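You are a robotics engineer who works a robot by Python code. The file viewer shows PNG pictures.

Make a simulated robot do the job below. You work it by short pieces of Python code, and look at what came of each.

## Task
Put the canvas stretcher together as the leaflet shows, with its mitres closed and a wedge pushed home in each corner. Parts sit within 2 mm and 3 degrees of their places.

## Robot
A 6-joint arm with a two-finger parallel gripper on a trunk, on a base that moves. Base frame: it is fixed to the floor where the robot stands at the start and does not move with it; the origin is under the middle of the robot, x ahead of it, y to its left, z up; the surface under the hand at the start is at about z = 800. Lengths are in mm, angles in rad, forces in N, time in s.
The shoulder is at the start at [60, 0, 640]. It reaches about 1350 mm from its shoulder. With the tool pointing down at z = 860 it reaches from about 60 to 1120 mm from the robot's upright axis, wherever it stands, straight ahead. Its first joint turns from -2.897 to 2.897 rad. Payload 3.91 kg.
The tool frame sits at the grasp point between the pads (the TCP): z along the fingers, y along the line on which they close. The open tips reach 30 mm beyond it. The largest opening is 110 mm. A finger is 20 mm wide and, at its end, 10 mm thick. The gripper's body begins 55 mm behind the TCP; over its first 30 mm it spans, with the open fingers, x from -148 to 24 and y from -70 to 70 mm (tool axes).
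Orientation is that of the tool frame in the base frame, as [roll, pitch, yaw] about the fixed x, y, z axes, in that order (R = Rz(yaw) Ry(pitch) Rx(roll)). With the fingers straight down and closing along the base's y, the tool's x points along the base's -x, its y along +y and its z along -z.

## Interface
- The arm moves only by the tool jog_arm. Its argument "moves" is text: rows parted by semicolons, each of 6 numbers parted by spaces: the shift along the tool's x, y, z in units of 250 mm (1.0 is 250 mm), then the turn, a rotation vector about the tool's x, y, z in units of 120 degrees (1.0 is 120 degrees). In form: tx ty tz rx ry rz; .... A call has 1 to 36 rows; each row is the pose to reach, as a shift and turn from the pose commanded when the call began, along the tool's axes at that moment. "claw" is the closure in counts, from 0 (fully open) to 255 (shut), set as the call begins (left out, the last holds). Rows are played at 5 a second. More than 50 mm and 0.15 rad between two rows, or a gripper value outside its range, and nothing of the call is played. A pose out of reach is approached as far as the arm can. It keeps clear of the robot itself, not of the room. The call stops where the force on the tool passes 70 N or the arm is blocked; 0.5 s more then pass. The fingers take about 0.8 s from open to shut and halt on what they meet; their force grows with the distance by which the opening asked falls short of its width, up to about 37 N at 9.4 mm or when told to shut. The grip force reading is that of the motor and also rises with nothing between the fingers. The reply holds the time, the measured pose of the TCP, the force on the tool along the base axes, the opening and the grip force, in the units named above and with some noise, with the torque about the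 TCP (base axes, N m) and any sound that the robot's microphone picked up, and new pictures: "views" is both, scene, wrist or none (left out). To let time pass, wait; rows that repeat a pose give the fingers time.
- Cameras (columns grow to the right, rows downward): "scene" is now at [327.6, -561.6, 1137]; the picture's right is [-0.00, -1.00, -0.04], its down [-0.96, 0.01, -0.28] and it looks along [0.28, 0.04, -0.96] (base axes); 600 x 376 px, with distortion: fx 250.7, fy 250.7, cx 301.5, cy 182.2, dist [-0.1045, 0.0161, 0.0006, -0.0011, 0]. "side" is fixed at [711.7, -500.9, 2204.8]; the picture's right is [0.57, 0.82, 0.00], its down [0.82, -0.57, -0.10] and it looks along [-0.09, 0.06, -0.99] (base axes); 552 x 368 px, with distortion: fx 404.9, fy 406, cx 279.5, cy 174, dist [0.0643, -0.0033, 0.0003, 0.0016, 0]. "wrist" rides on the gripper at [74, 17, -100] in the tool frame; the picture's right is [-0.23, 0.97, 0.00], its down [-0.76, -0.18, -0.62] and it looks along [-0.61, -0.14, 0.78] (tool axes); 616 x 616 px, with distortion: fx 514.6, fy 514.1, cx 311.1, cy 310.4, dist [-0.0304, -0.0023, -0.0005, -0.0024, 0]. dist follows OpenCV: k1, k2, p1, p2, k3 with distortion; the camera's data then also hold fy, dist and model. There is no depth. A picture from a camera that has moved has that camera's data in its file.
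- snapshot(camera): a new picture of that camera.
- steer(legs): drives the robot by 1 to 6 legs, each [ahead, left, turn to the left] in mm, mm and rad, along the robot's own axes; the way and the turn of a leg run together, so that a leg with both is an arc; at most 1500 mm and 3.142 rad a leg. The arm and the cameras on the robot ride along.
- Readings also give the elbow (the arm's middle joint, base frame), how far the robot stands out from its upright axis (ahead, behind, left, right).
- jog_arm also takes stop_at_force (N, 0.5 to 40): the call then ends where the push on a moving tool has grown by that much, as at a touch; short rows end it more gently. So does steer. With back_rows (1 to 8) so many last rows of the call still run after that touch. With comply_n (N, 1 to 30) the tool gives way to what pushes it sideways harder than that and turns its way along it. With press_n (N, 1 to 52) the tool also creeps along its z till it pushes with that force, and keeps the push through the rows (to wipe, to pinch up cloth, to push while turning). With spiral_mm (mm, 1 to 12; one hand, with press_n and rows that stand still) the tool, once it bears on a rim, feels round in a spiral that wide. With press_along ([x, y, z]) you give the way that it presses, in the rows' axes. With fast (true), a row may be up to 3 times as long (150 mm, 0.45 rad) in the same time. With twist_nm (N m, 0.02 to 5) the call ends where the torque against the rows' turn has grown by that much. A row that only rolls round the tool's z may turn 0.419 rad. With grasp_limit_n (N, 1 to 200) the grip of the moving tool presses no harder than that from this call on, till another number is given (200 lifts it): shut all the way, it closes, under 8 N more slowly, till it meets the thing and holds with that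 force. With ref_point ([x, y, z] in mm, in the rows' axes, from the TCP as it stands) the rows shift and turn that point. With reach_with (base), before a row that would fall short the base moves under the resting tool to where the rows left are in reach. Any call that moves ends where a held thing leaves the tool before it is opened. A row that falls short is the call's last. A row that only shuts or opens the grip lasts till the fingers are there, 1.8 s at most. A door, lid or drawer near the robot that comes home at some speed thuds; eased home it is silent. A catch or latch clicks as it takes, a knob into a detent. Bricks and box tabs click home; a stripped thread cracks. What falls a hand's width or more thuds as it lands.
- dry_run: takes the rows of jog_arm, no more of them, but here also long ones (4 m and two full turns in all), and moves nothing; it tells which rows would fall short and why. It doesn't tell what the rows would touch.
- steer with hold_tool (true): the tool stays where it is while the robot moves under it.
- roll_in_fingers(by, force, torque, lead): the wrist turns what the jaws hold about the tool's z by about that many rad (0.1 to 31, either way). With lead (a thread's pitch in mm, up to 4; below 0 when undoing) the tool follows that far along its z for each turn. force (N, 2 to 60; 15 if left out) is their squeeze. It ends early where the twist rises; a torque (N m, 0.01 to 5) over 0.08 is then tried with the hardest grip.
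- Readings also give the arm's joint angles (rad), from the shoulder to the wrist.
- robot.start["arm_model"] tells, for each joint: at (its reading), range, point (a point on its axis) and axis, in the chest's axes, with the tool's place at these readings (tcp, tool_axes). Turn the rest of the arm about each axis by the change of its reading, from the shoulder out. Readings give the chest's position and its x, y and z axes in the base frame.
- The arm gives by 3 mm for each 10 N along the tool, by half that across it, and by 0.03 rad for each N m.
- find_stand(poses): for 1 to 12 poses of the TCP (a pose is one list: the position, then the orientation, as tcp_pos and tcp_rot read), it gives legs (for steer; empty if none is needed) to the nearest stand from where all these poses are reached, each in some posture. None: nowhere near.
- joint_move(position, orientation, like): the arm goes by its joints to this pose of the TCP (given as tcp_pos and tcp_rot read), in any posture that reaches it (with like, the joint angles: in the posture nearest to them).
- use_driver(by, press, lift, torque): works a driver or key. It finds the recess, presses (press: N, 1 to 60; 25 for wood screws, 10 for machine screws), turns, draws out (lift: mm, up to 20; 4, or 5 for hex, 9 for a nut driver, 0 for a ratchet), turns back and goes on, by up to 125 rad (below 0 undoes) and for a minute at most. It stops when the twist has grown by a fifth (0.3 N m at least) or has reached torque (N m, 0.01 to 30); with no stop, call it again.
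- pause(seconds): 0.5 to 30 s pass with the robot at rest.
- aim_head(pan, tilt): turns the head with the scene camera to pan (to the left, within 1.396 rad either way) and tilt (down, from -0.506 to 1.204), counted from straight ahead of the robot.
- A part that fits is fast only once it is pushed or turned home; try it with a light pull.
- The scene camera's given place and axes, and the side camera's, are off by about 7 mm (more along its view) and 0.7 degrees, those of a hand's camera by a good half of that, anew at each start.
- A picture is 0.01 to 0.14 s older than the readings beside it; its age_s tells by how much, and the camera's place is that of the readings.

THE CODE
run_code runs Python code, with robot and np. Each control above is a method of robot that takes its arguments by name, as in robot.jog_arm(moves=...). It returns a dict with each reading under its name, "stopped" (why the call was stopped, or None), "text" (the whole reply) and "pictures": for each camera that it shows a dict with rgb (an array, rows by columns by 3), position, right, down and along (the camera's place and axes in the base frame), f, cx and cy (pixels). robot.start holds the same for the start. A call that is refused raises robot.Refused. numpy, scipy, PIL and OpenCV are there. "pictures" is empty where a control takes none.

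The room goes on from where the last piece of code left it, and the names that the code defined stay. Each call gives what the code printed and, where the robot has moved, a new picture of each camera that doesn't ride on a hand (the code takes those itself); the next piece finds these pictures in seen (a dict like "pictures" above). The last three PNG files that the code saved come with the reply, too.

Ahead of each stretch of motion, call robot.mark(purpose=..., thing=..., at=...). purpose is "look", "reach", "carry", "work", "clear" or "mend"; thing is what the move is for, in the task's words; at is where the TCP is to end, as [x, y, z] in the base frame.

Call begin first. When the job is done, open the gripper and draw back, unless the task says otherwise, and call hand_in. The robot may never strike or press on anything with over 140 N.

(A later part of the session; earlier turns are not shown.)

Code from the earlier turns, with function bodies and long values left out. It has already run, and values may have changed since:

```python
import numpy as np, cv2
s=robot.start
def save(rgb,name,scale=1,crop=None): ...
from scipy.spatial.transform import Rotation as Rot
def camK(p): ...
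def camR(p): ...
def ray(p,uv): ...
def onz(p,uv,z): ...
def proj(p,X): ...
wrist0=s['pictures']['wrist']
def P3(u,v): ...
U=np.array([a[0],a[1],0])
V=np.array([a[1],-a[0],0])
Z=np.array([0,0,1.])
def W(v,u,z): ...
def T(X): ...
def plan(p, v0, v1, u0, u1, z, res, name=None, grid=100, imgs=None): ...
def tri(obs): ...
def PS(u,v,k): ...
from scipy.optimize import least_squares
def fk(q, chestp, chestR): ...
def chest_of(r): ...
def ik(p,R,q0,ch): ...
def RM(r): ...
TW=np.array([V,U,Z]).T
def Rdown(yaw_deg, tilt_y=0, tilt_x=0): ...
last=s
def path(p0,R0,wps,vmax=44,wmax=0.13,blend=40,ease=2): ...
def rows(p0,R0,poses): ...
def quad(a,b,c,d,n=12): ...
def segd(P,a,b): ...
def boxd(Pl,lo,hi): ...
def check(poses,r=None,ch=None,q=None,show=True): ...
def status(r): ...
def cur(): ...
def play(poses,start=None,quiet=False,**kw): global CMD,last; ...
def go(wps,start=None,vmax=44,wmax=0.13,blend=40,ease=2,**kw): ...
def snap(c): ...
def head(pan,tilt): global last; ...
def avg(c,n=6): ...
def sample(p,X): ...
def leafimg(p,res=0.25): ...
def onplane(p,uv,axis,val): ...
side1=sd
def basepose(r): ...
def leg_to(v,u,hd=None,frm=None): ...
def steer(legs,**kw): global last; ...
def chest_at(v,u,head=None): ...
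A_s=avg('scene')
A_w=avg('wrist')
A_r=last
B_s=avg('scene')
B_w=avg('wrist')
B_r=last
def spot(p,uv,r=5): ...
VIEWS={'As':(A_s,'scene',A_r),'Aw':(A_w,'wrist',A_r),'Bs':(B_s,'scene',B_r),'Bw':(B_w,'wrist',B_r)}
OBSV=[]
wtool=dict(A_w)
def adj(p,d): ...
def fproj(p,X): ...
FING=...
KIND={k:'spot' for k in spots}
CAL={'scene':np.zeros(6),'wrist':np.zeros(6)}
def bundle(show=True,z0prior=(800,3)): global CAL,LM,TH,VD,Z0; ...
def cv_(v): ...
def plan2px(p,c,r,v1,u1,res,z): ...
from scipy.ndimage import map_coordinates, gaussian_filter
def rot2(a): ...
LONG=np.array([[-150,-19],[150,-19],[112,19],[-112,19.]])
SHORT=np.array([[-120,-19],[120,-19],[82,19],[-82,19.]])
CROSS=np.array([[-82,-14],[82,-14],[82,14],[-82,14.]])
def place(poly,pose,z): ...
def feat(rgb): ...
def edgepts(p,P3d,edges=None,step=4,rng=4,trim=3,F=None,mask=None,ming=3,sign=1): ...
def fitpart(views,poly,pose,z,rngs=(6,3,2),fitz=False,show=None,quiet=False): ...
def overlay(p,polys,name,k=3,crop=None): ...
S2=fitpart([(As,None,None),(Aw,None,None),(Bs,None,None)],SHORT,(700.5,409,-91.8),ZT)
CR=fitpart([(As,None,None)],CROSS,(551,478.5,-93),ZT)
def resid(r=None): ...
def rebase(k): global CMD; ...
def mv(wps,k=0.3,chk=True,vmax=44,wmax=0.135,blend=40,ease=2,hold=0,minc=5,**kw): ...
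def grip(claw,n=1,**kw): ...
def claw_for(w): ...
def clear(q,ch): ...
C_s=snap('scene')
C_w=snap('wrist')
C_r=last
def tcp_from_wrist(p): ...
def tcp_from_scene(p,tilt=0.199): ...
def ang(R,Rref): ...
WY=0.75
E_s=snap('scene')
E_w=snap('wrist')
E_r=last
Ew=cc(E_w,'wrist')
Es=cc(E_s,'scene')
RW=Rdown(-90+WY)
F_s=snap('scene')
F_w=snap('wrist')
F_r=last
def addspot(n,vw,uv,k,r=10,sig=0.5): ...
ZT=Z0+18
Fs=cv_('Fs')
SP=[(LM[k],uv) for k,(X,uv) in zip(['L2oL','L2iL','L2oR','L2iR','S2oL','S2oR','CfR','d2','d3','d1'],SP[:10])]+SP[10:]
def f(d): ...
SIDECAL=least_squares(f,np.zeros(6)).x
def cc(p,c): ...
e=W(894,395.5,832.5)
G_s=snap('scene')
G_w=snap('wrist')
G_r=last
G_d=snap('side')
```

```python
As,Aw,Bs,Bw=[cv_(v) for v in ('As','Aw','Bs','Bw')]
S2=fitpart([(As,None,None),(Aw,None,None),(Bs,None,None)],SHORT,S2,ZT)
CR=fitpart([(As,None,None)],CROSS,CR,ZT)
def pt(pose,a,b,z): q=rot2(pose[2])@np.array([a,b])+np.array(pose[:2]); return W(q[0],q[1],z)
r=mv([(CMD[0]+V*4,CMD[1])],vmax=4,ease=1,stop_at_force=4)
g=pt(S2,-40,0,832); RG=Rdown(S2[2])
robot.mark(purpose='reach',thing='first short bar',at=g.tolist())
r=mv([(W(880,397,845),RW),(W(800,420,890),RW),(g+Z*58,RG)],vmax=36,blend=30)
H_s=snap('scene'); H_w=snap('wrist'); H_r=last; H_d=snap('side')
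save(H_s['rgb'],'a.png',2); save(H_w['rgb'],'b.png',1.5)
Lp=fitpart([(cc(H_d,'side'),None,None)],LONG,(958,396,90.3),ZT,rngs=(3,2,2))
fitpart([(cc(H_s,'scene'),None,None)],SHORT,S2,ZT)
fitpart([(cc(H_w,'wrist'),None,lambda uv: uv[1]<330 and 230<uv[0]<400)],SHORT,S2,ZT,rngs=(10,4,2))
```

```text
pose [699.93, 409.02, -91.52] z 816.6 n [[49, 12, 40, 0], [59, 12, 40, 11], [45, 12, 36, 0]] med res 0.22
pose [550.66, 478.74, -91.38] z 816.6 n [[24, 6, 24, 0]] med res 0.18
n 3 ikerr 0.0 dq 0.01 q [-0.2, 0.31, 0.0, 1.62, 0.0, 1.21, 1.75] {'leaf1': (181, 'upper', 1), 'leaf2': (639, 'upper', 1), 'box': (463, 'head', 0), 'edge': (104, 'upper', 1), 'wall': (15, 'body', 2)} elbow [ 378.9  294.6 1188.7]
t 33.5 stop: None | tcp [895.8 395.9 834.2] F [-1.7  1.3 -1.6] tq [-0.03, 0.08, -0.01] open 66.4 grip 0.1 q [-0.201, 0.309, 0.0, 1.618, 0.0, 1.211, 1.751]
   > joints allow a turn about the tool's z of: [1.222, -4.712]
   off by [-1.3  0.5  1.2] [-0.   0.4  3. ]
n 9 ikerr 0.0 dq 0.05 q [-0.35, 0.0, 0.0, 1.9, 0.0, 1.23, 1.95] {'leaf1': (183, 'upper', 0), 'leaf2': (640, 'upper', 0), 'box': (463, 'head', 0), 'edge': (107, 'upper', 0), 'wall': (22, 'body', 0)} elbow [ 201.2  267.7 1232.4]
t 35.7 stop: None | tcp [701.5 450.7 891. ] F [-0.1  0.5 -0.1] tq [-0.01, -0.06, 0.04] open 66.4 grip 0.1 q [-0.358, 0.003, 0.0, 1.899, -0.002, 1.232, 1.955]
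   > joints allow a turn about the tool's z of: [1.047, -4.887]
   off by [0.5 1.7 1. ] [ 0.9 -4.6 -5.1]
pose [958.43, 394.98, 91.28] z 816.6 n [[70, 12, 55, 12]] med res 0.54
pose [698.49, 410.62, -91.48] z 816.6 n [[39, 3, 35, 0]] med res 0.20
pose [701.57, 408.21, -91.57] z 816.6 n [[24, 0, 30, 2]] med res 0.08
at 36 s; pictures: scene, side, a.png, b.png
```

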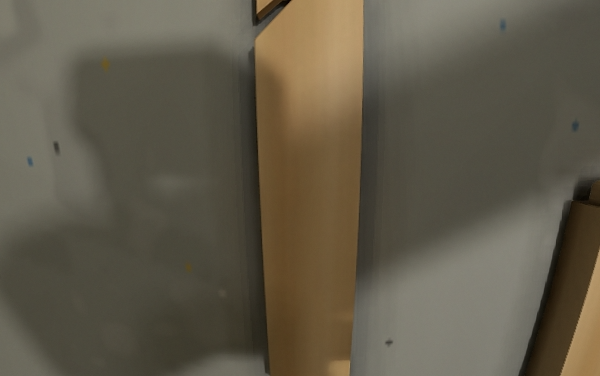

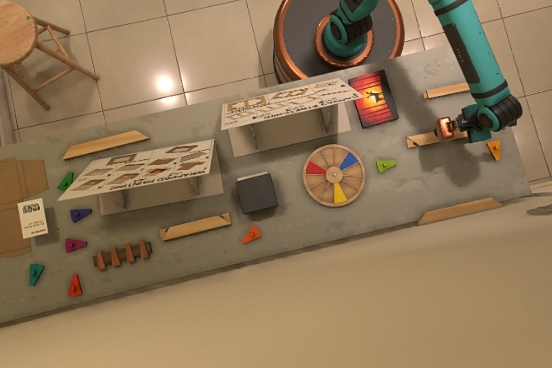

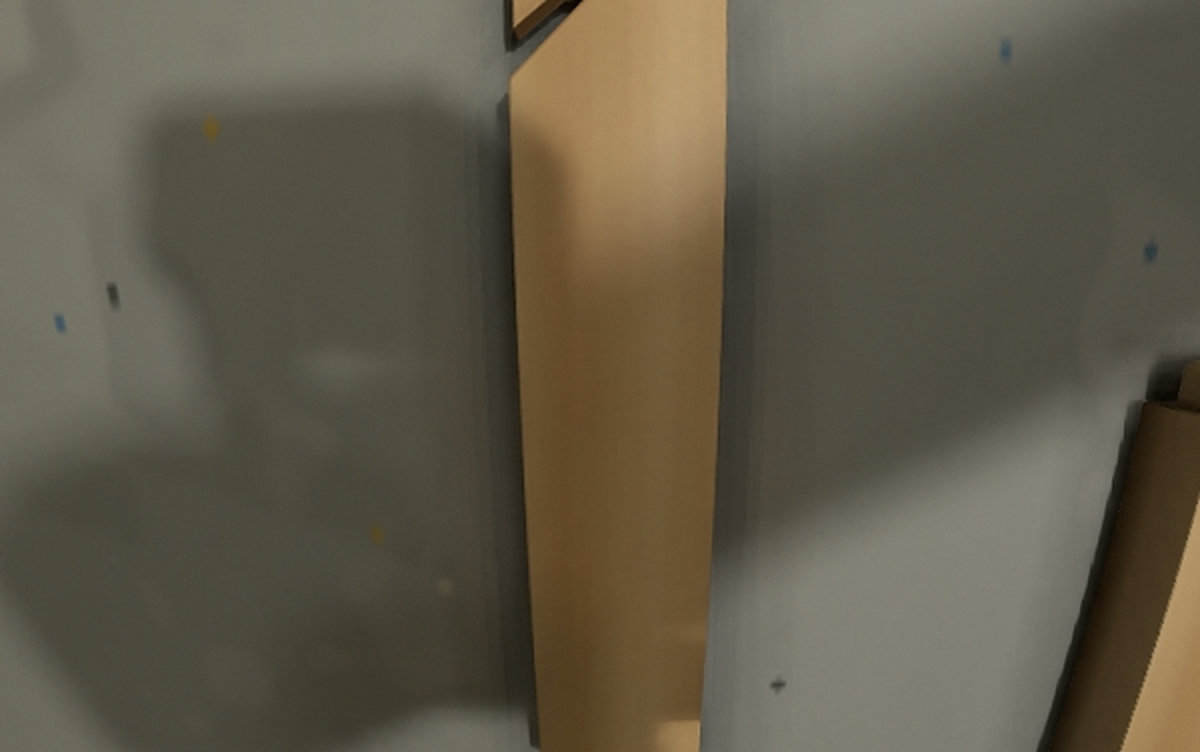

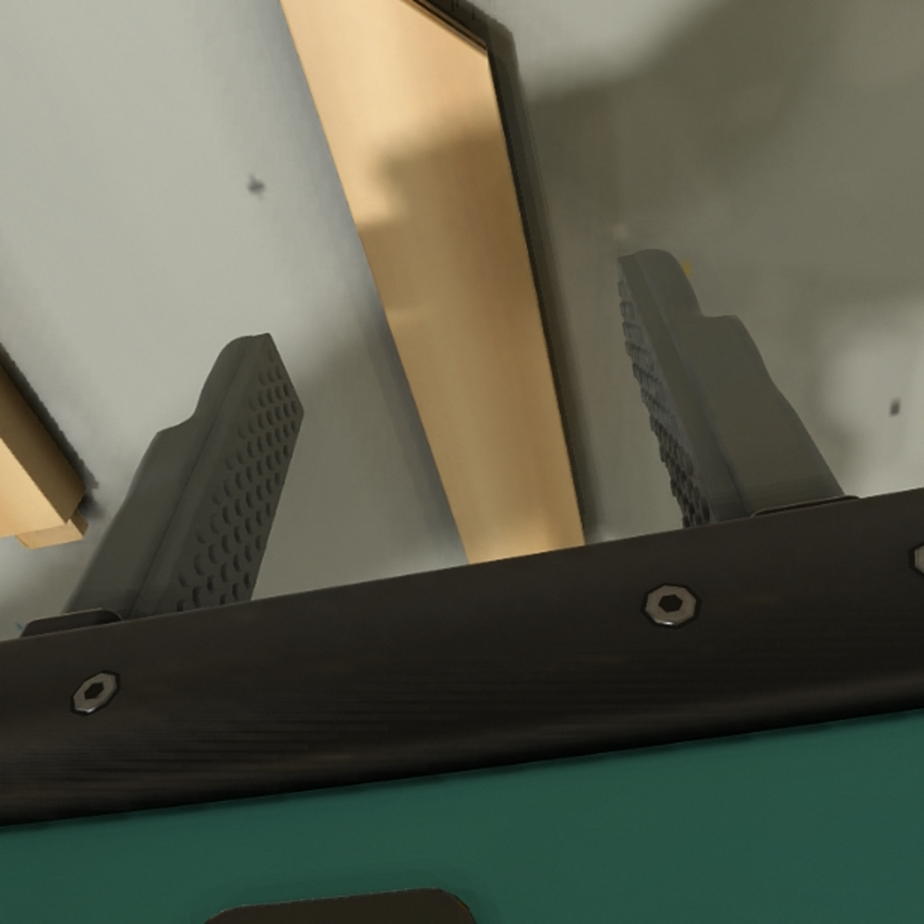

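```python
for nm,w,sc,r in (('A',A_w,A_s,A_r),('B',B_w,B_s,B_r),('C',C_w,C_s,C_r),('E',E_w,E_s,E_r),('F',F_w,F_s,F_r),('G',G_w,G_s,G_r),('H',H_w,H_s,H_r)):
    R=RM(r); print(nm,R.T@(w['position']-r['tcp_pos']),R.T@(sc['position']-r['tcp_pos']),ang(tcp_from_wrist(w)[1],R),ang(tcp_from_scene(sc)[1],R))
VIEWS.update({'Gs':(G_s,'scene',G_r),'Gw':(G_w,'wrist',G_r),'Hs':(H_s,'scene',H_r),'Hw':(H_w,'wrist',H_r)})
addspot('n2','Gs',(997,700),2); addspot('n1','Gs',(1109,658),2,12); addspot('d2','Gw',(342,187),1.5,14)
for n,uv in (('y2',(211,129)),('n1',(113,295)),('n2',(60,323)),('y1',(377,536)),('w1',(445,586)),('d1',(778,685)),('b1',(1006,49)),('b2',(1150,251))): addspot(n,'Hs',uv,2,8,0.3)
addspot('d1','Hw',(256,185),1.5,10); addspot('n1','Hw',(895,407),1.5,8)
KIND['S2iL']='top'; OBSV.append(('S2iL','Hw',PS(488,57,1.5),0.6)); OBSV.append(('S2iR','Hs',PS(510,80,2),0.6))
def adj2(p,d,w):
    q=adj(p,d); q['position']=q['position']+TW@w[:3]
    Rw=Rot.from_rotvec(TW@w[3:6]/1000).as_matrix()
    for k in ('right','down','along'): q[k]=Rw@q[k]
    return q
CALW={'scene':np.zeros(6),'wrist':np.zeros(6)}
def bundle(show=True,z0prior=(800,3),wsig=None):
    global CAL,LM,Z0,TH,VD,CALW
    names=sorted({o[0] for o in OBSV}); vws=list(VIEWS)
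    X0=[]
    for n in names:
        o=[x for x in OBSV if x[0]==n][0]
        X0.append(onz(adj(VIEWS[o[1]][0],CAL[VIEWS[o[1]][1]]),o[2],{'spot':800,'top':818,'free':811}[KIND[n]])[0])
    x0=np.r_[CAL['scene'],CAL['wrist'],800,18,np.zeros(12),np.zeros(6*len(vws)),np.ravel(X0)]
    nv=len(vws); idx={n:i for i,n in enumerate(names)}
    byv={v:[o for o in OBSV if o[1]==v] for v in vws}
    def f(x,rep=False):
        c={'scene':x[:6],'wrist':x[6:12]}; z0,th=x[12:14]; w={'scene':x[14:20],'wrist':x[20:26]}; vd=x[26:26+6*nv].reshape(nv,6); X=x[26+6*nv:].reshape(-1,3)
        res=[x[:3]/np.array([5,5,8]),x[3:6]/10,x[6:9]/np.array([3,3,5]),x[9:12]/6,[(z0-z0prior[0])/z0prior[1]],(vd/np.array([.5,.5,.5,1.,1.,1.])).ravel(),wsig(x[14:26])]
        for i,v in enumerate(vws):
            if not byv[v]: continue
            p=adj2(VIEWS[v][0],c[VIEWS[v][1]]+vd[i],w[VIEWS[v][1]])
            e=fproj(p,X[[idx[o[0]] for o in byv[v]]])-np.array([o[2] for o in byv[v]])
            if rep: print(v,'rms %.2f'%np.sqrt((e**2).mean()),vd[i],[(o[0],np.round(ee,1).tolist()) for o,ee in zip(byv[v],e) if np.abs(ee).max()>0.9])
            res.append((e/np.array([o[3] for o in byv[v]])[:,None]).ravel())
        res.append([(X[idx[n],2]-(z0 if KIND[n]=='spot' else z0+th))/0.02 for n in names if KIND[n]!='free'])
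        e=fproj(adj(wtool,c['wrist']),[g[0] for g in FING])-np.array([g[1] for g in FING])
        if rep: print('fingers',e.ravel())
        res.append(e.ravel()/1.5)
        return np.concatenate([np.ravel(r) for r in res])
    sol=least_squares(f,x0,loss='soft_l1',f_scale=2,x_scale='jac'); x=sol.x
    if show: f(x,True)
    CAL={'scene':x[:6],'wrist':x[6:12]}; Z0,TH=x[12:14]; CALW={'scene':x[14:20],'wrist':x[20:26]}; VD=dict(zip(vws,x[26:26+6*nv].reshape(nv,6))); LM=dict(zip(names,x[26+6*nv:].reshape(-1,3)))
    print('cost %.1f'%sol.cost,'scene',CAL['scene'],CALW['scene'],'wrist',CAL['wrist'],CALW['wrist'],'Z0 %.1f TH %.1f'%(Z0,TH))
bundle(False,wsig=lambda w:w/1e-3)
bundle(False,wsig=lambda w:np.r_[w[:3]/1e-3,w[6:9]/1e-3,(w[3:6]-w[9:12])/1e-3,w[3:6]/20])
bundle(True,wsig=lambda w:np.r_[w[:3]/4,w[6:9]/1e-3,w[3:6]/5,w[9:12]/5])
```

```text
A [ 74.   16.7 -99.6] [-89.5   0.3 -29.2] [ 0.1 -0.2  1.1] [ 2.  -0.2  0.5]
B [  74.4   16.3 -100.7] [-89.5   1.  -30. ] [ 0.   0.7 -0.6] [ 0.8 -0.8  0. ]
C [  72.6   15.4 -100.9] [-91.1  -0.5 -29. ] [-1.6  1.8 -0.6] [-0.3 -0.4 -1.3]
E [ 74.5  18.3 -99.6] [-88.7  -0.2 -28.9] [ 2.9 -1.5  0.5] [ 0.7 -0.3  0.5]
F [ 73.2  17.9 -99.8] [-90.3  -0.2 -29.4] [ 0.2 -1.3  2.1] [ 0.2 -0.7  0.3]
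G [  73.6   19.  -100.9] [-88.9   0.3 -28.8] [ 1.1 -0.9 -0.9] [-0.1  0.1 -1.3]
H [ 73.6  19.6 -98.4] [-90.3   0.5 -28.1] [-1.2  0.7 -0. ] [-1.6  1.7  0.3]
cost 77.6 scene [-1.5 -2.   9.7 -2.1  4.1  8.2] [ 0. -0. -0. -0. -0. -0.] wrist [ 2.9  3.3 -3.4  2.2  2.4  3.8] [-0.  0.  0.  0.  0. -0.] Z0 799.2 TH 17.6
cost 73.2 scene [-1.4 -2.   9.8 -2.1  5.8 -0.7] [ 0.  -0.  -0.   0.2  1.5 -9.9] wrist [ 2.4  3.1 -3.3  1.8  8.4 -2.9] [-0.   0.   0.   0.2  1.5 -9.9] Z0 799.2 TH 17.7
As rms 0.42 [ 0.2 -0.2  0.1 -0.1 -0.   0.5] [('y3', [1.3, 1.7]), ('S2oR', [-1.1, 1.2])]
Aw rms 0.37 [-0.3  0.1 -0.1  0.4 -0.8  1.2] [('d2', [-1.0, -0.7]), ('S2oR', [-0.7, 1.0]), ('S2iL', [-0.9, -0.4])]
Bs rms 0.29 [-0.   0.1 -0.   0.1  0.   0. ] [('S2iR', [0.5, -1.0])]
Bw rms 0.35 [ 0.2 -0.3 -0.3 -0.1  0.5 -0.8] []
Cs rms 0.19 [-0.1  0.1  0.  -0.  -0.1  0.2] []
Es rms 0.05 [ 0.  -0.  -0.1 -0.   0.  -0. ] []
Ew rms 0.03 [-0.1  0.1 -0.  -0.1 -0.1 -0. ] []
Fs rms 0.24 [ 0.1 -0.  -0.1 -0.1 -0.  -0.2] []
Fw rms 0.02 [ 0.1  0.1 -0.  -0.1  0.1  0. ] []
Gs rms 0.07 [ 0.  -0.1 -0.   0.   0.  -0. ] []
Gw rms 0.12 [-0.  -0.7 -0.2  0.4 -0.   0. ] []
Hs rms 0.20 [-0.1  0.1  0.1  0.1  0.1 -0.4] []
Hw rms 0.15 [-0.1  0.1  0.1 -0.1  0.1 -0.3] []
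fingers [ 1.1 -0.2  1.6  1.1 -2.   0.6]
cost 52.4 scene [-1.6 -1.6  7.7 -1.9  4.1  6.2] [ 1.7 -1.5 -1.9 -0.5 -0.3 -1.3] wrist [ 3.4  3.  -3.3  0.9  2.7 -0.2] [-0.   0.   0.  -1.7  1.9 -2.9] Z0 799.1 TH 17.6
at 36 s; pictures: none, as the robot has not moved
```

```python
for nm,w,r in (('0',wrist0,s),('A',A_w,A_r),('B',B_w,B_r),('C',C_w,C_r),('E',E_w,E_r),('F',F_w,F_r),('G',G_w,G_r),('H',H_w,H_r)):
    print(nm,T(w['position']-r['tcp_pos']-RM(r)@np.array([74,17,-100.])),end=' ')
print()
bundle(True,wsig=lambda w:np.r_[w[:3]/0.3,w[6:9]/3,w[3:6]/3,w[9:12]/3])
ZT=Z0+17.8
def cv_(v): return adj2(VIEWS[v][0],CAL[VIEWS[v][1]]+VD[v],CALW[VIEWS[v][1]])
def cc(p,c): return adj(p,SIDECAL) if c=='side' else adj2(p,CAL[c],CALW[c])
As,Aw,Bs,Bw=[cv_(v) for v in ('As','Aw','Bs','Bw')]
S2=fitpart([(As,None,None),(Aw,None,None),(Bs,None,None)],SHORT,S2,ZT)
fitpart([(cc(H_s,'scene'),None,None)],SHORT,S2,ZT)
fitpart([(cc(H_w,'wrist'),None,lambda uv: uv[1]<330 and 190<uv[0]<400)],SHORT,S2,ZT,rngs=(10,4,2))
CR=fitpart([(As,None,None)],CROSS,CR,ZT)
g=pt(S2,-40,0,832); RG=Rdown(S2[2])
r=mv([(g,RG)],vmax=24)
r=grip(255)
I_s=snap('scene'); I_w=snap('wrist'); I_r=last
save(I_w['rgb'],'b.png',1.5)
```

```text
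0 [ 1.7  0.8 -1.5] A [ 0.3 -0.  -0.4] B [ 0.7 -0.4  0.7] C [1.6 1.4 0.9] E [ 1.3  0.5 -0.4] F [ 0.9 -0.7 -0.2] G [ 2.  -0.4  0.9] H [ 2.6 -0.4 -1.6] 
As rms 0.41 [ 0.2 -0.2  0.1 -0.1 -0.   0.5] [('y3', [1.3, 1.7]), ('S2oR', [-1.2, 1.2])]
Aw rms 0.37 [-0.3  0.1 -0.   0.4 -0.8  1.3] [('d2', [-1.0, -0.7]), ('S2oR', [-0.8, 1.0]), ('S2iL', [-0.9, -0.4])]
Bs rms 0.29 [-0.   0.1 -0.   0.1  0.   0. ] [('S2iR', [0.5, -1.0])]
Bw rms 0.34 [ 0.2 -0.3 -0.2 -0.1  0.5 -0.8] []
Cs rms 0.19 [-0.1  0.1  0.  -0.  -0.1  0.2] []
Es rms 0.05 [ 0.  -0.  -0.1 -0.   0.  -0. ] []
Ew rms 0.04 [-0.1  0.1 -0.  -0.1 -0.1 -0. ] []
Fs rms 0.25 [ 0.1 -0.  -0.1 -0.1 -0.  -0.2] []
Fw rms 0.03 [ 0.1  0.1 -0.  -0.1  0.1  0. ] []
Gs rms 0.07 [ 0.  -0.1 -0.   0.   0.  -0. ] []
Gw rms 0.12 [-0.  -0.8 -0.2  0.4 -0.   0. ] []
Hs rms 0.20 [-0.1  0.1  0.1  0.1  0.1 -0.4] []
Hw rms 0.14 [-0.1  0.1  0.1 -0.1  0.1 -0.3] []
fingers [ 1.2 -0.1  1.8  1.3 -1.9  0.5]
cost 52.9 scene [-1.6 -1.8  8.6 -1.9  4.   6.9] [ 0.  -0.  -0.  -0.5 -0.3 -0.5] wrist [ 3.4  3.1 -3.2  1.5  2.2  0.7] [-1.8  1.5  1.1 -1.2  1.4 -1.8] Z0 800.1 TH 17.6
pose [698.93, 409.68, -91.68] z 817.9 n [[49, 12, 40, 0], [59, 12, 40, 11], [46, 12, 36, 0]] med res 0.14
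pose [699.02, 409.85, -91.63] z 817.9 n [[39, 3, 35, 0]] med res 0.05
pose [699.39, 409.73, -91.65] z 817.9 n [[33, 0, 30, 2]] med res 0.16
pose [549.73, 479.84, -91.48] z 817.9 n [[24, 6, 24, 0]] med res 0.16
n 5 ikerr 0.0 dq 0.04 q [-0.35, 0.04, 0.0, 1.98, 0.0, 1.13, 1.95] {'leaf1': (227, 'upper', 3), 'leaf2': (662, 'upper', 1), 'box': (514, 'head', 0), 'edge': (166, 'upper', 3), 'wall': (210, 'body', 0)} elbow [ 216.6  275.2 1230.2]
t 37.1 stop: None | tcp [700.3 449.9 831.9] F [ 0.7 -0.2  0.3] tq [-0.01, 0.03, 0.0] open 66.4 grip 0.2 q [-0.358, 0.031, 0.0, 1.981, 0.0, 1.126, 1.955]
   > joints allow a turn about the tool's z of: [1.047, -4.887]
   off by [ 0.2  0.2 -0.1] [ 0.9 -2.6 -0.2]
t 37.6 stop: None | tcp [700.  449.5 831.8] F [-0.   0.1 -0.8] tq [0.03, 0.01, 0.01] open 37.6 grip 37.4 q [-0.358, 0.031, 0.0, 1.981, -0.002, 1.126, 1.955]
   > mean force: [0.15, -0.07, 0.19]
   > joints allow a turn about the tool's z of: [1.047, -4.887]
at 38 s; pictures: scene, side, b.png
```

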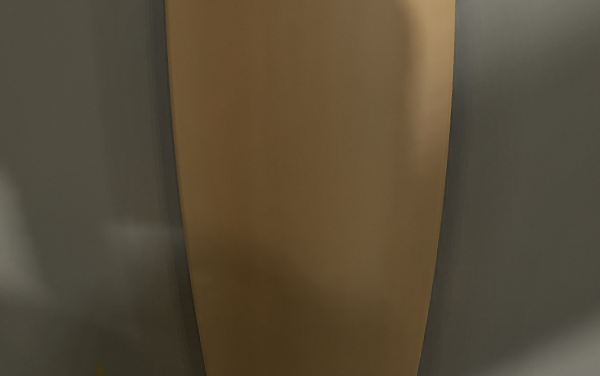

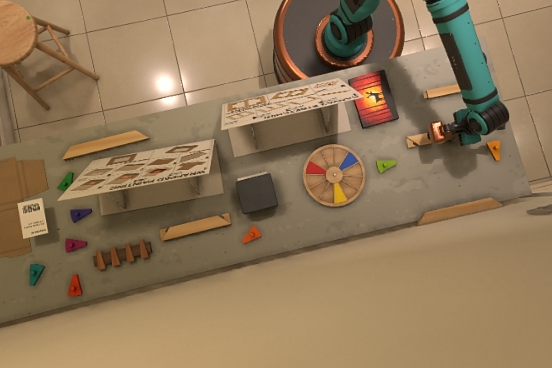

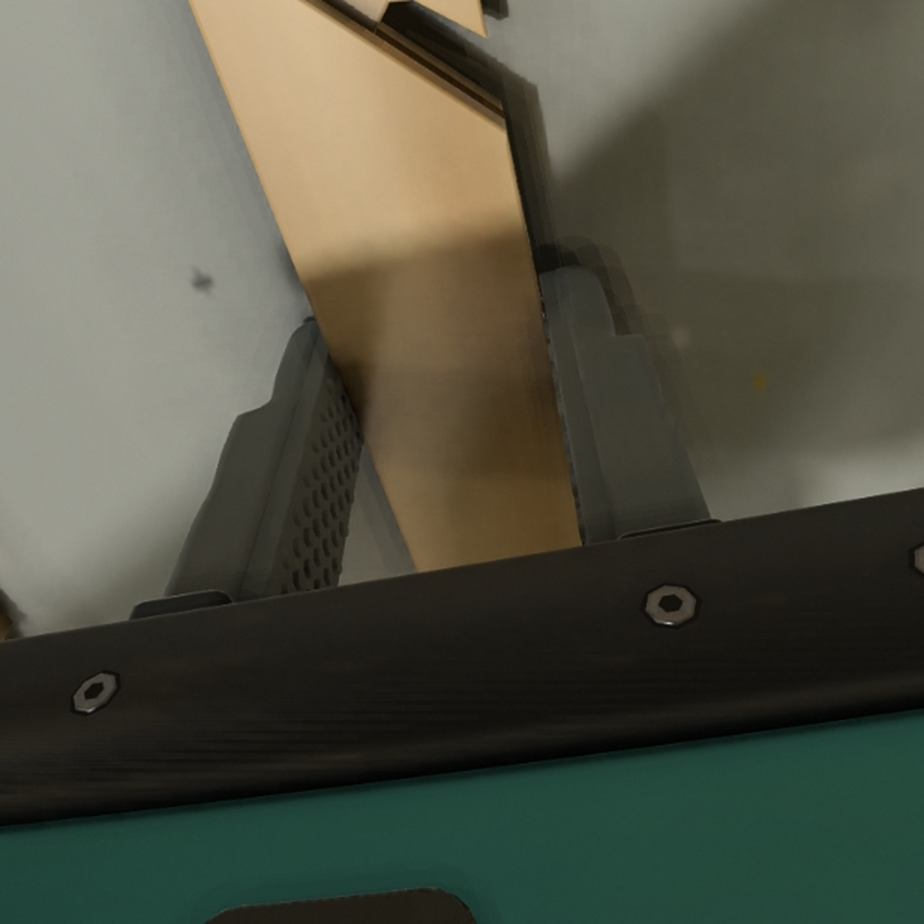

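```python
ZG=831.85; print(ang(RM(last),Rdown(S2[2])))
e=W(776,261.6,876)
robot.mark(purpose='carry',thing='first short bar',at=W(776,261.6,ZG).tolist())
head(0,-0.15)
r=mv([(CMD[0]+Z*36,CMD[1]),(W(740,350,880),Rdown(-42)),(e,Rdown(WY))],wmax=0.14,blend=25)
J_s=snap('scene'); J_w=snap('wrist'); J_r=last
save(J_s['rgb'],'a.png',3)
```

```text
[ 1.   0.6 -1.2]
n 15 ikerr 0.0 dq 0.16 q [-0.02, 0.08, 0.0, 1.84, 0.0, 1.22, 0.0] {'leaf1': (126, 'fore', 14), 'leaf2': (568, 'body', 14), 'box': (389, 'body', 14), 'edge': (156, 'upper', 13), 'wall': (78, 'head', 14)} elbow [ 246.6  253.9 1226.7]
t 43.1 stop: None | tcp [775.7 262.  875.2] F [-1.   0.6 -1.1] tq [-0.0, 0.03, 0.01] open 37.6 grip 37.1 q [-0.026, 0.075, 0.0, 1.847, 0.0, 1.222, 0.012]
   > joints allow a turn about the tool's z of: [2.967, -2.967]
   off by [-0.3  0.4 -0.8] [ 0.5  4.  -4.5]
at 43 s; pictures: scene, side, a.png
```

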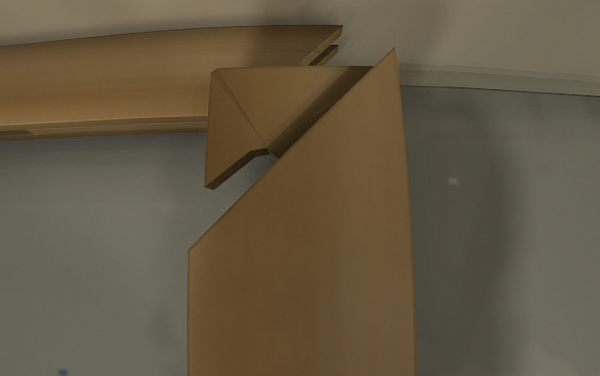

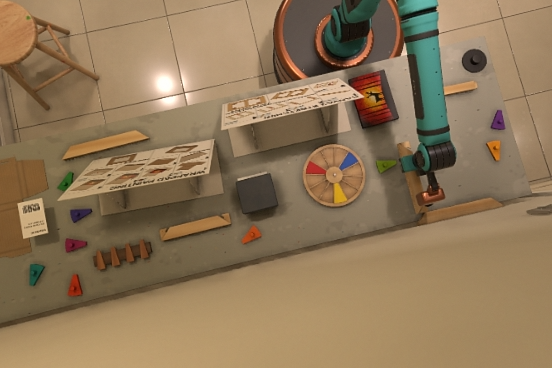

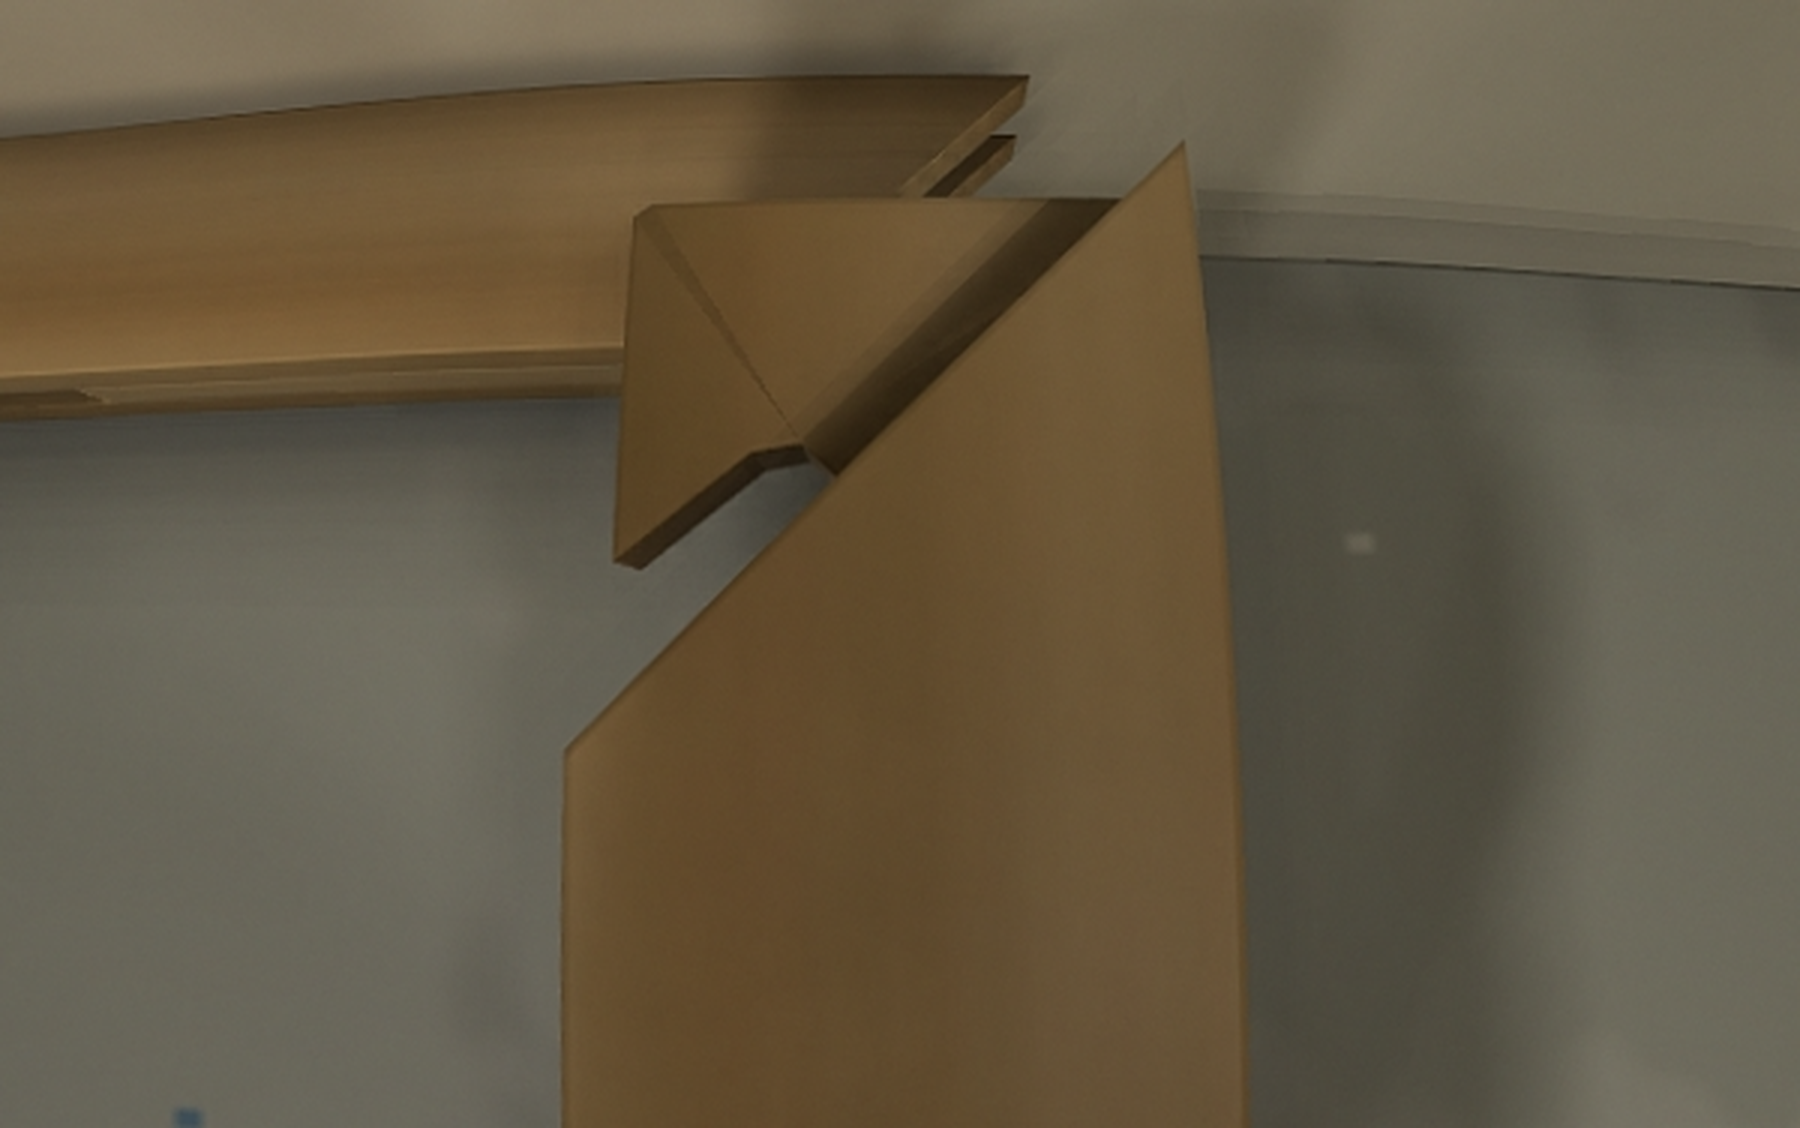

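```python
Js=cc(J_s,'scene')
def feat(rgb):
    x=rgb.astype(float); return gaussian_filter((x[...,0]-x[...,2])*1.5+0.4*x[...,0],0.6)
Lp=fitpart([(Js,[0,2,3],lambda uv: not(195<uv[0]<420 and uv[1]>60))],LONG,(958.4,395,91),ZT,rngs=(10,4,2))
print('tip',T(onz(Js,PS(1030,75,3),ZT)),'mortise',T(onz(Js,PS(78,391,3),Z0+12)),'table edge',T(onz(Js,[PS(1210,256,3),PS(1500,270,3),PS(1795,289,3)],Z0)))
zh=ZT+875.2-ZG
c=T(onz(Js,[PS(1184,140,3),PS(564,751,3),PS(562,1120,3),PS(1250,1120,3)],zh)); print(c)
print('tongue',T(onz(Js,[PS(655,205,3),PS(635,217,3),PS(614,560,3),PS(752,452,3),PS(802,443,3),PS(1118,200,3)],zh-6)))
Hp,zz=fitpart([(Js,[0,1,2],None)],SHORT,(816,262,0.6),zh,rngs=(14,5,2),fitz=True)
overlay(Js,[place(LONG,Lp,ZT),place(SHORT,Hp,zz)],'a.png')
print(T(Js['position']),T(last['tcp_pos']),ang(RM(last),Rdown(0))*0.0573)
fitpart([(cc(seen['side'],'side'),None,None)],LONG,(958.4,395,91),ZT,rngs=(2,2))
```

```text
pose [957.8, 395.19, 90.36] z 817.9 n [[38, 0, 21, 4]] med res 0.30
tip [[978.5 248.3 817.9]] mortise [[938.8 383.6 812.1]] table edge [[962.7 218.4 800.1]
 [963.1 169.2 800.1]
 [963.7 109.7 800.1]]
[[935.5 247.  861.2]
 [897.7 283.7 861.2]
 [877.6 283.5 861.2]
 [877.5 245.9 861.2]]
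tongue [[934.5 282.7 855.2]
 [933.6 284.  855.2]
 [909.1 283.7 855.2]
 [916.2 274.9 855.2]
 [916.9 271.7 855.2]
 [934.9 249.8 855.2]]
pose [815.84, 263.71, 0.95] z 860.6 n [[14, 12, 5, 0]] med res 0.08
[903.1 265.  902.9] [775.7 262.  875.2] [0.  0.2 0.5]
pose [958.12, 394.61, 91.15] z 817.9 n [[70, 12, 54, 12]] med res 0.54
at 43 s; pictures: a.png
```

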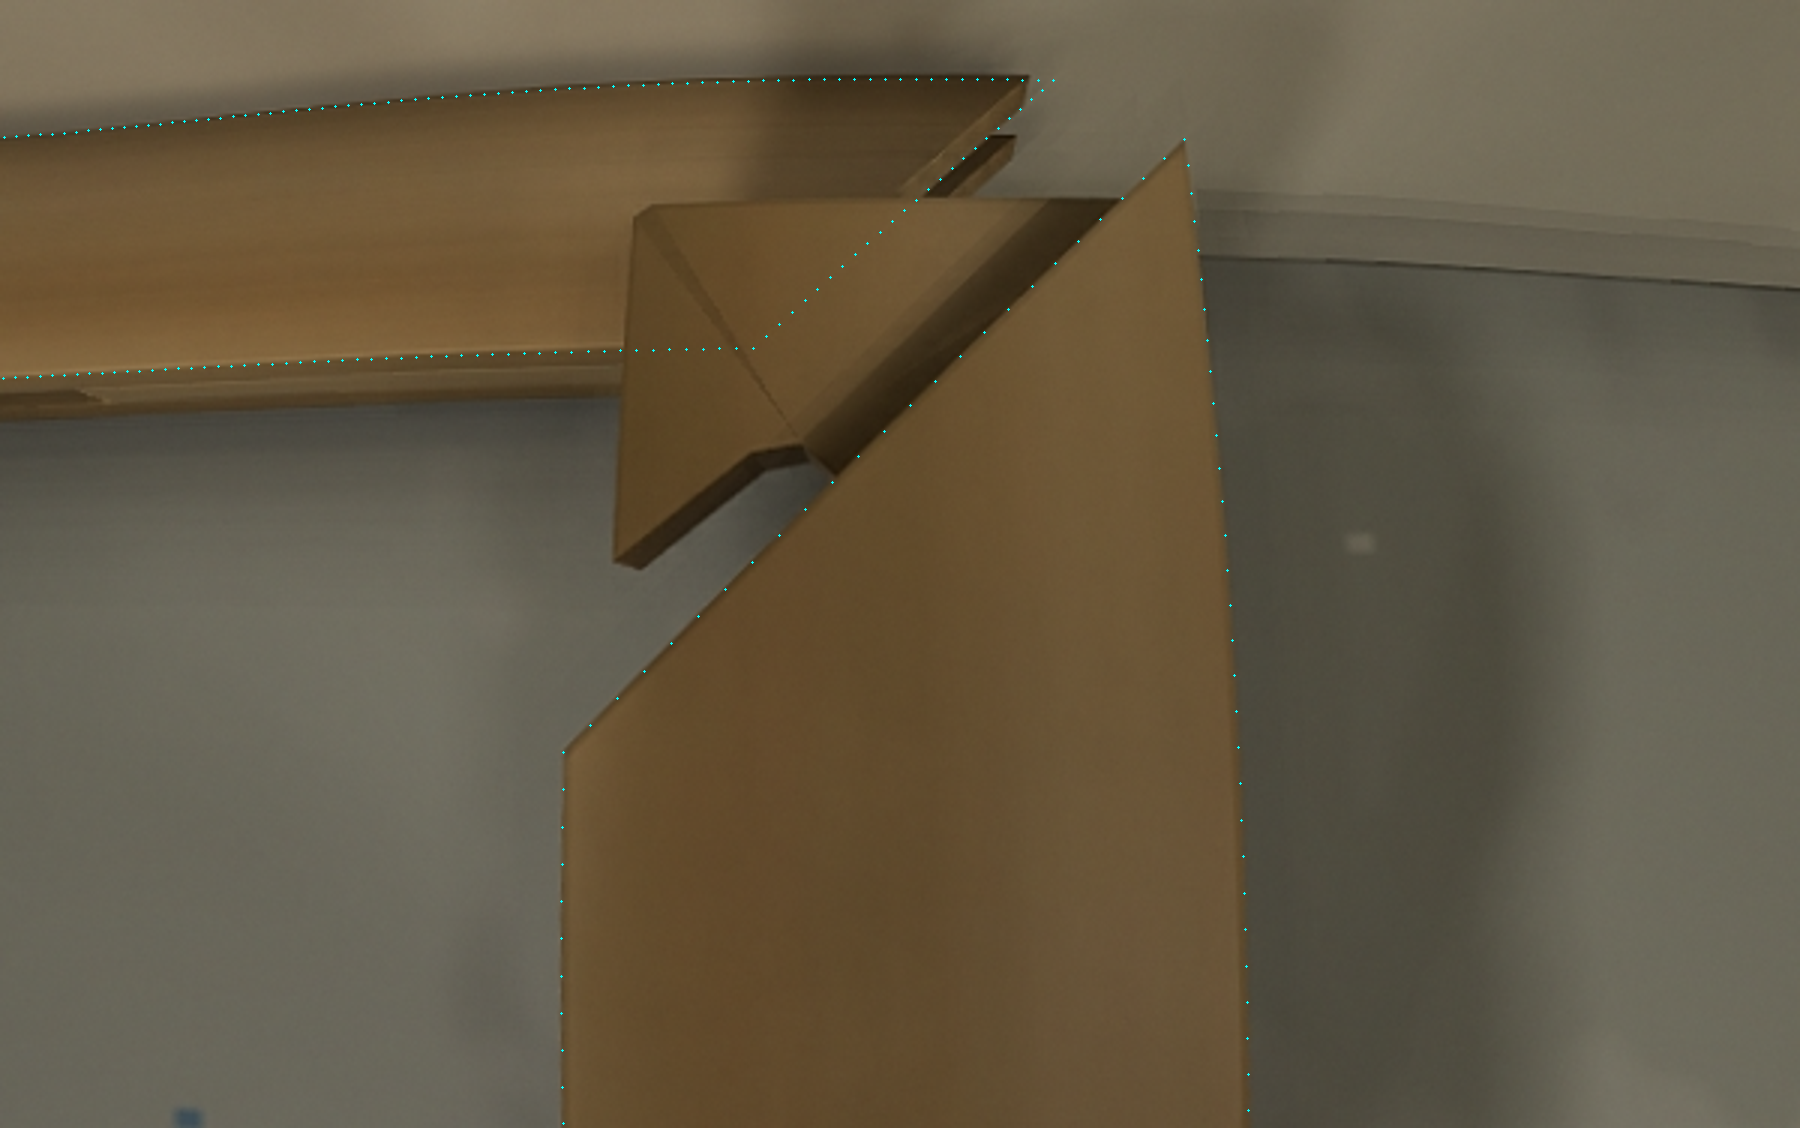

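```python
e=np.array(last['tcp_pos'])*0.5+CMD[0]*0.5+U*0.9; e[2]=ZG-0.3
r=mv([(e,Rdown(WY-0.05))],vmax=16,hold=2,k=0)
K_s=snap('scene'); K_r=last
Ks=cc(K_s,'scene')
save(K_s['rgb'],'a.png',3)
Hp,zz=fitpart([(Ks,[0,1,2],None)],SHORT,(816,264,0.6),ZT,rngs=(14,5,2),fitz=True)
```

```text
n 7 ikerr 0.0 dq 0.03 q [-0.02, 0.1, 0.0, 1.9, 0.0, 1.14, 0.01] {'leaf1': (116, 'fore', 3), 'leaf2': (568, 'body', 0), 'box': (387, 'body', 3), 'edge': (151, 'upper', 4), 'wall': (78, 'head', 0)} elbow [ 259.9  253.6 1224.4]
t 44.5 stop: None | tcp [776.  262.6 832.6] F [ 0.1 -0.8  0.1] tq [-0.0, -0.1, -0.04] open 37.6 grip 37.2 q [-0.028, 0.096, 0.0, 1.902, 0.0, 1.141, 0.014]
   > mean force: [0.35, -0.04, -0.39]
   > joints allow a turn about the tool's z of: [2.967, -2.967]
   off by [ 0.2 -0.2  1. ] [ 0.6  3.  -3.6]
pose [816.27, 265.05, 0.9] z 818.0 n [[14, 12, 5, 0]] med res 0.09
at 45 s; pictures: scene, side, a.png
```

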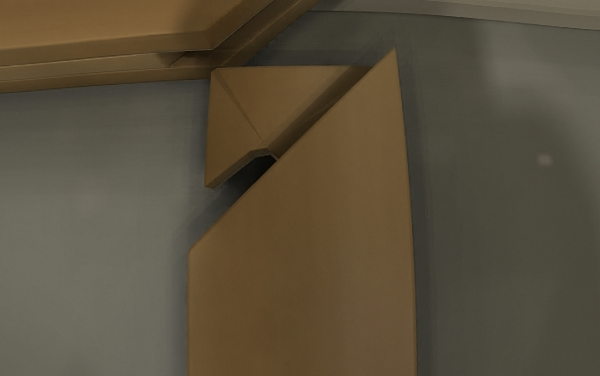

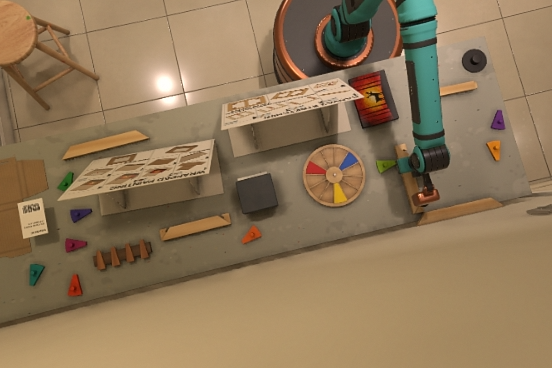

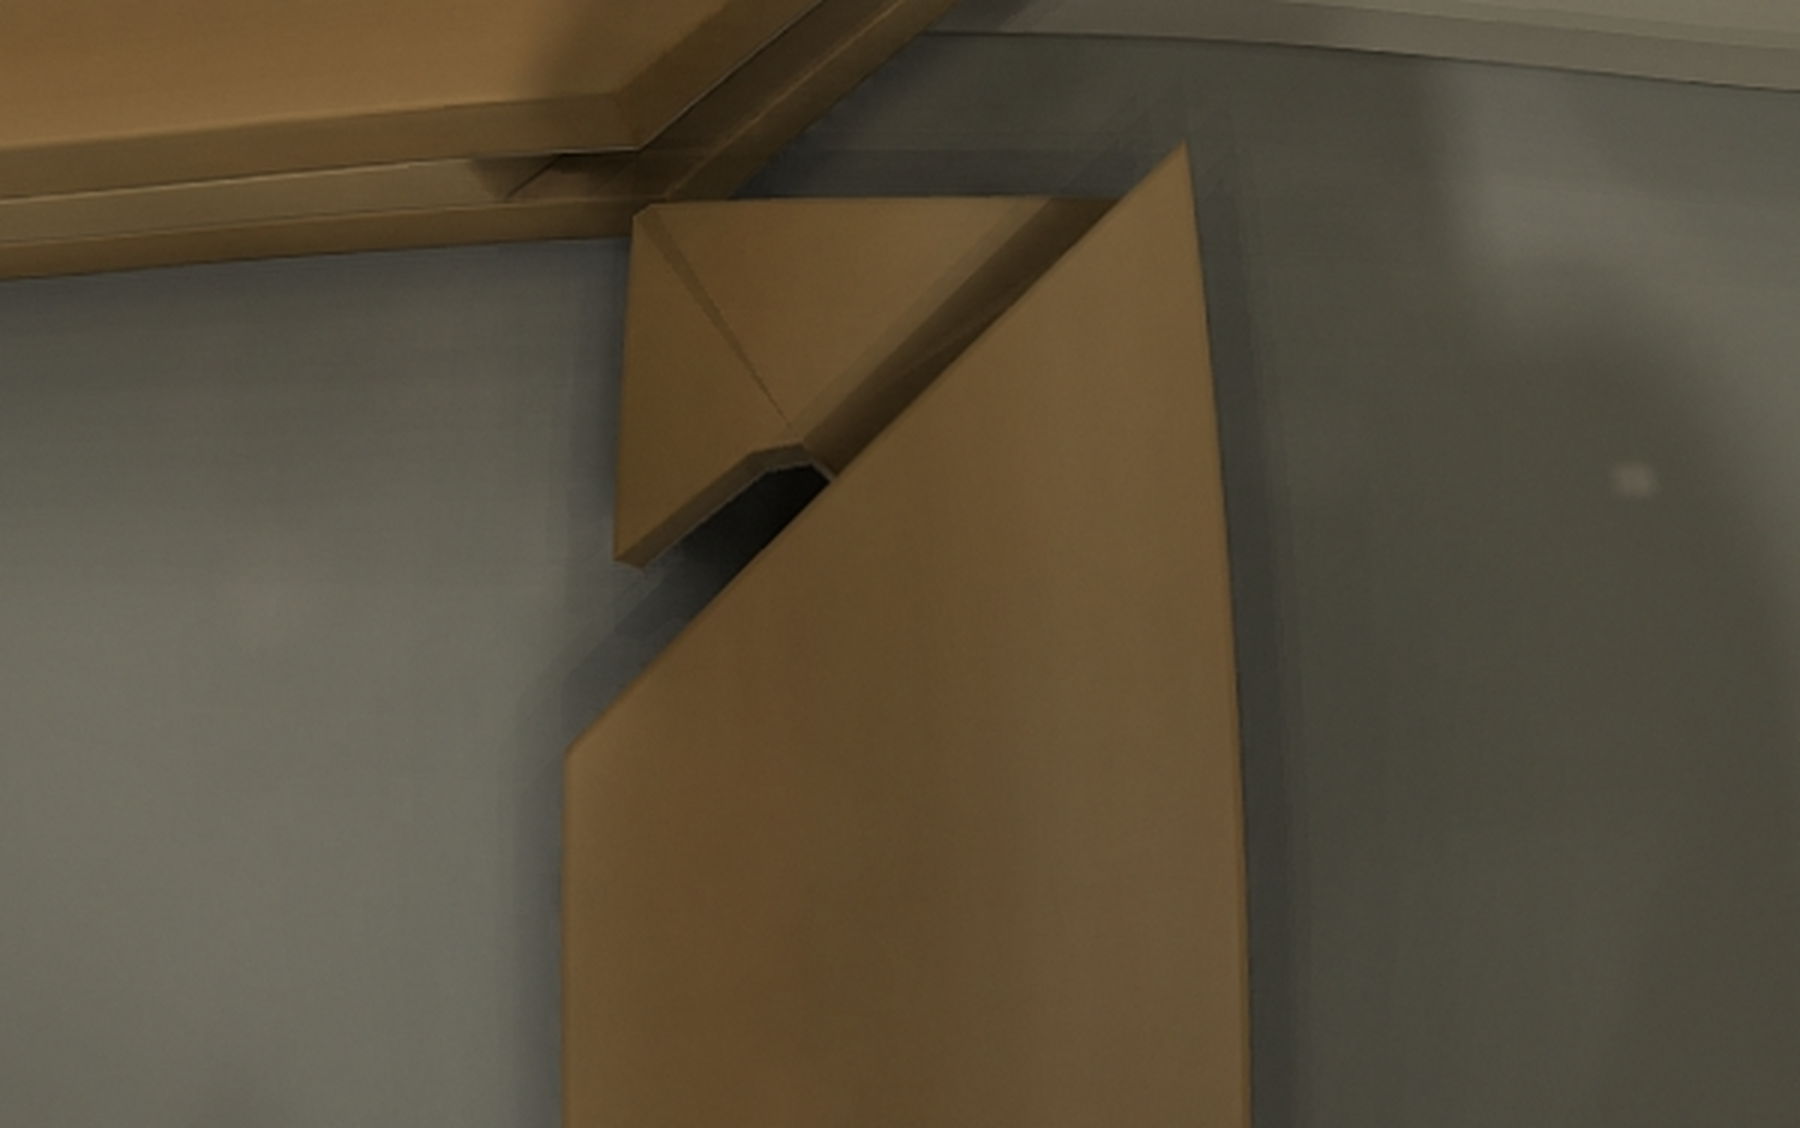

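```python
print('long inner corner',T(onz(Ks,PS(618,92,3),ZT)),T(onz(Ks,PS(640,150,3),Z0+12.2)),'held inner corner',T(onz(Ks,PS(565,751,3),ZT)))
DW=W(np.cos(np.radians(0.6)),np.sin(np.radians(0.6)),0); DU=W(-np.sin(np.radians(0.6)),np.cos(np.radians(0.6)),0)
e=CMD[0]+DW*43-Z*0.4
robot.mark(purpose='work',thing='first short bar',at=e.tolist())
r=mv([(e,CMD[1])],vmax=5,ease=1,stop_at_force=6,k=0,chk=False)
M_s=snap('scene'); M_r=last; Ms=cc(M_s,'scene')
save(M_s['rgb'],'a.png',3)
```

```text
long inner corner [[940.1 285.3 817.9]] [[939.7 285.6 812.3]] held inner corner [[897.9 285.3 817.9]]
t 46.4 stop: stopped in row 7: the force on the tool changed by as much as was asked; the commanded pose now lies on the row's line, as far along as the tool got | tcp [793.8 264.5 831.6] F [0.2 0.9 1. ] tq [0.04, -0.07, 0.0] open 37.6 grip 37.1 q [-0.028, 0.126, 0.0, 1.868, 0.002, 1.148, 0.012]
   > joints allow a turn about the tool's z of: [2.967, -2.967]
   > stopped in row 7: the force on the tool changed by as much as was asked; the commanded pose now lies on the row's line, as far along as the tool got
   off by [-25.    1.3   0.4] [ 1.6  3.  -3.6]
at 46 s; pictures: scene, side, a.png
```

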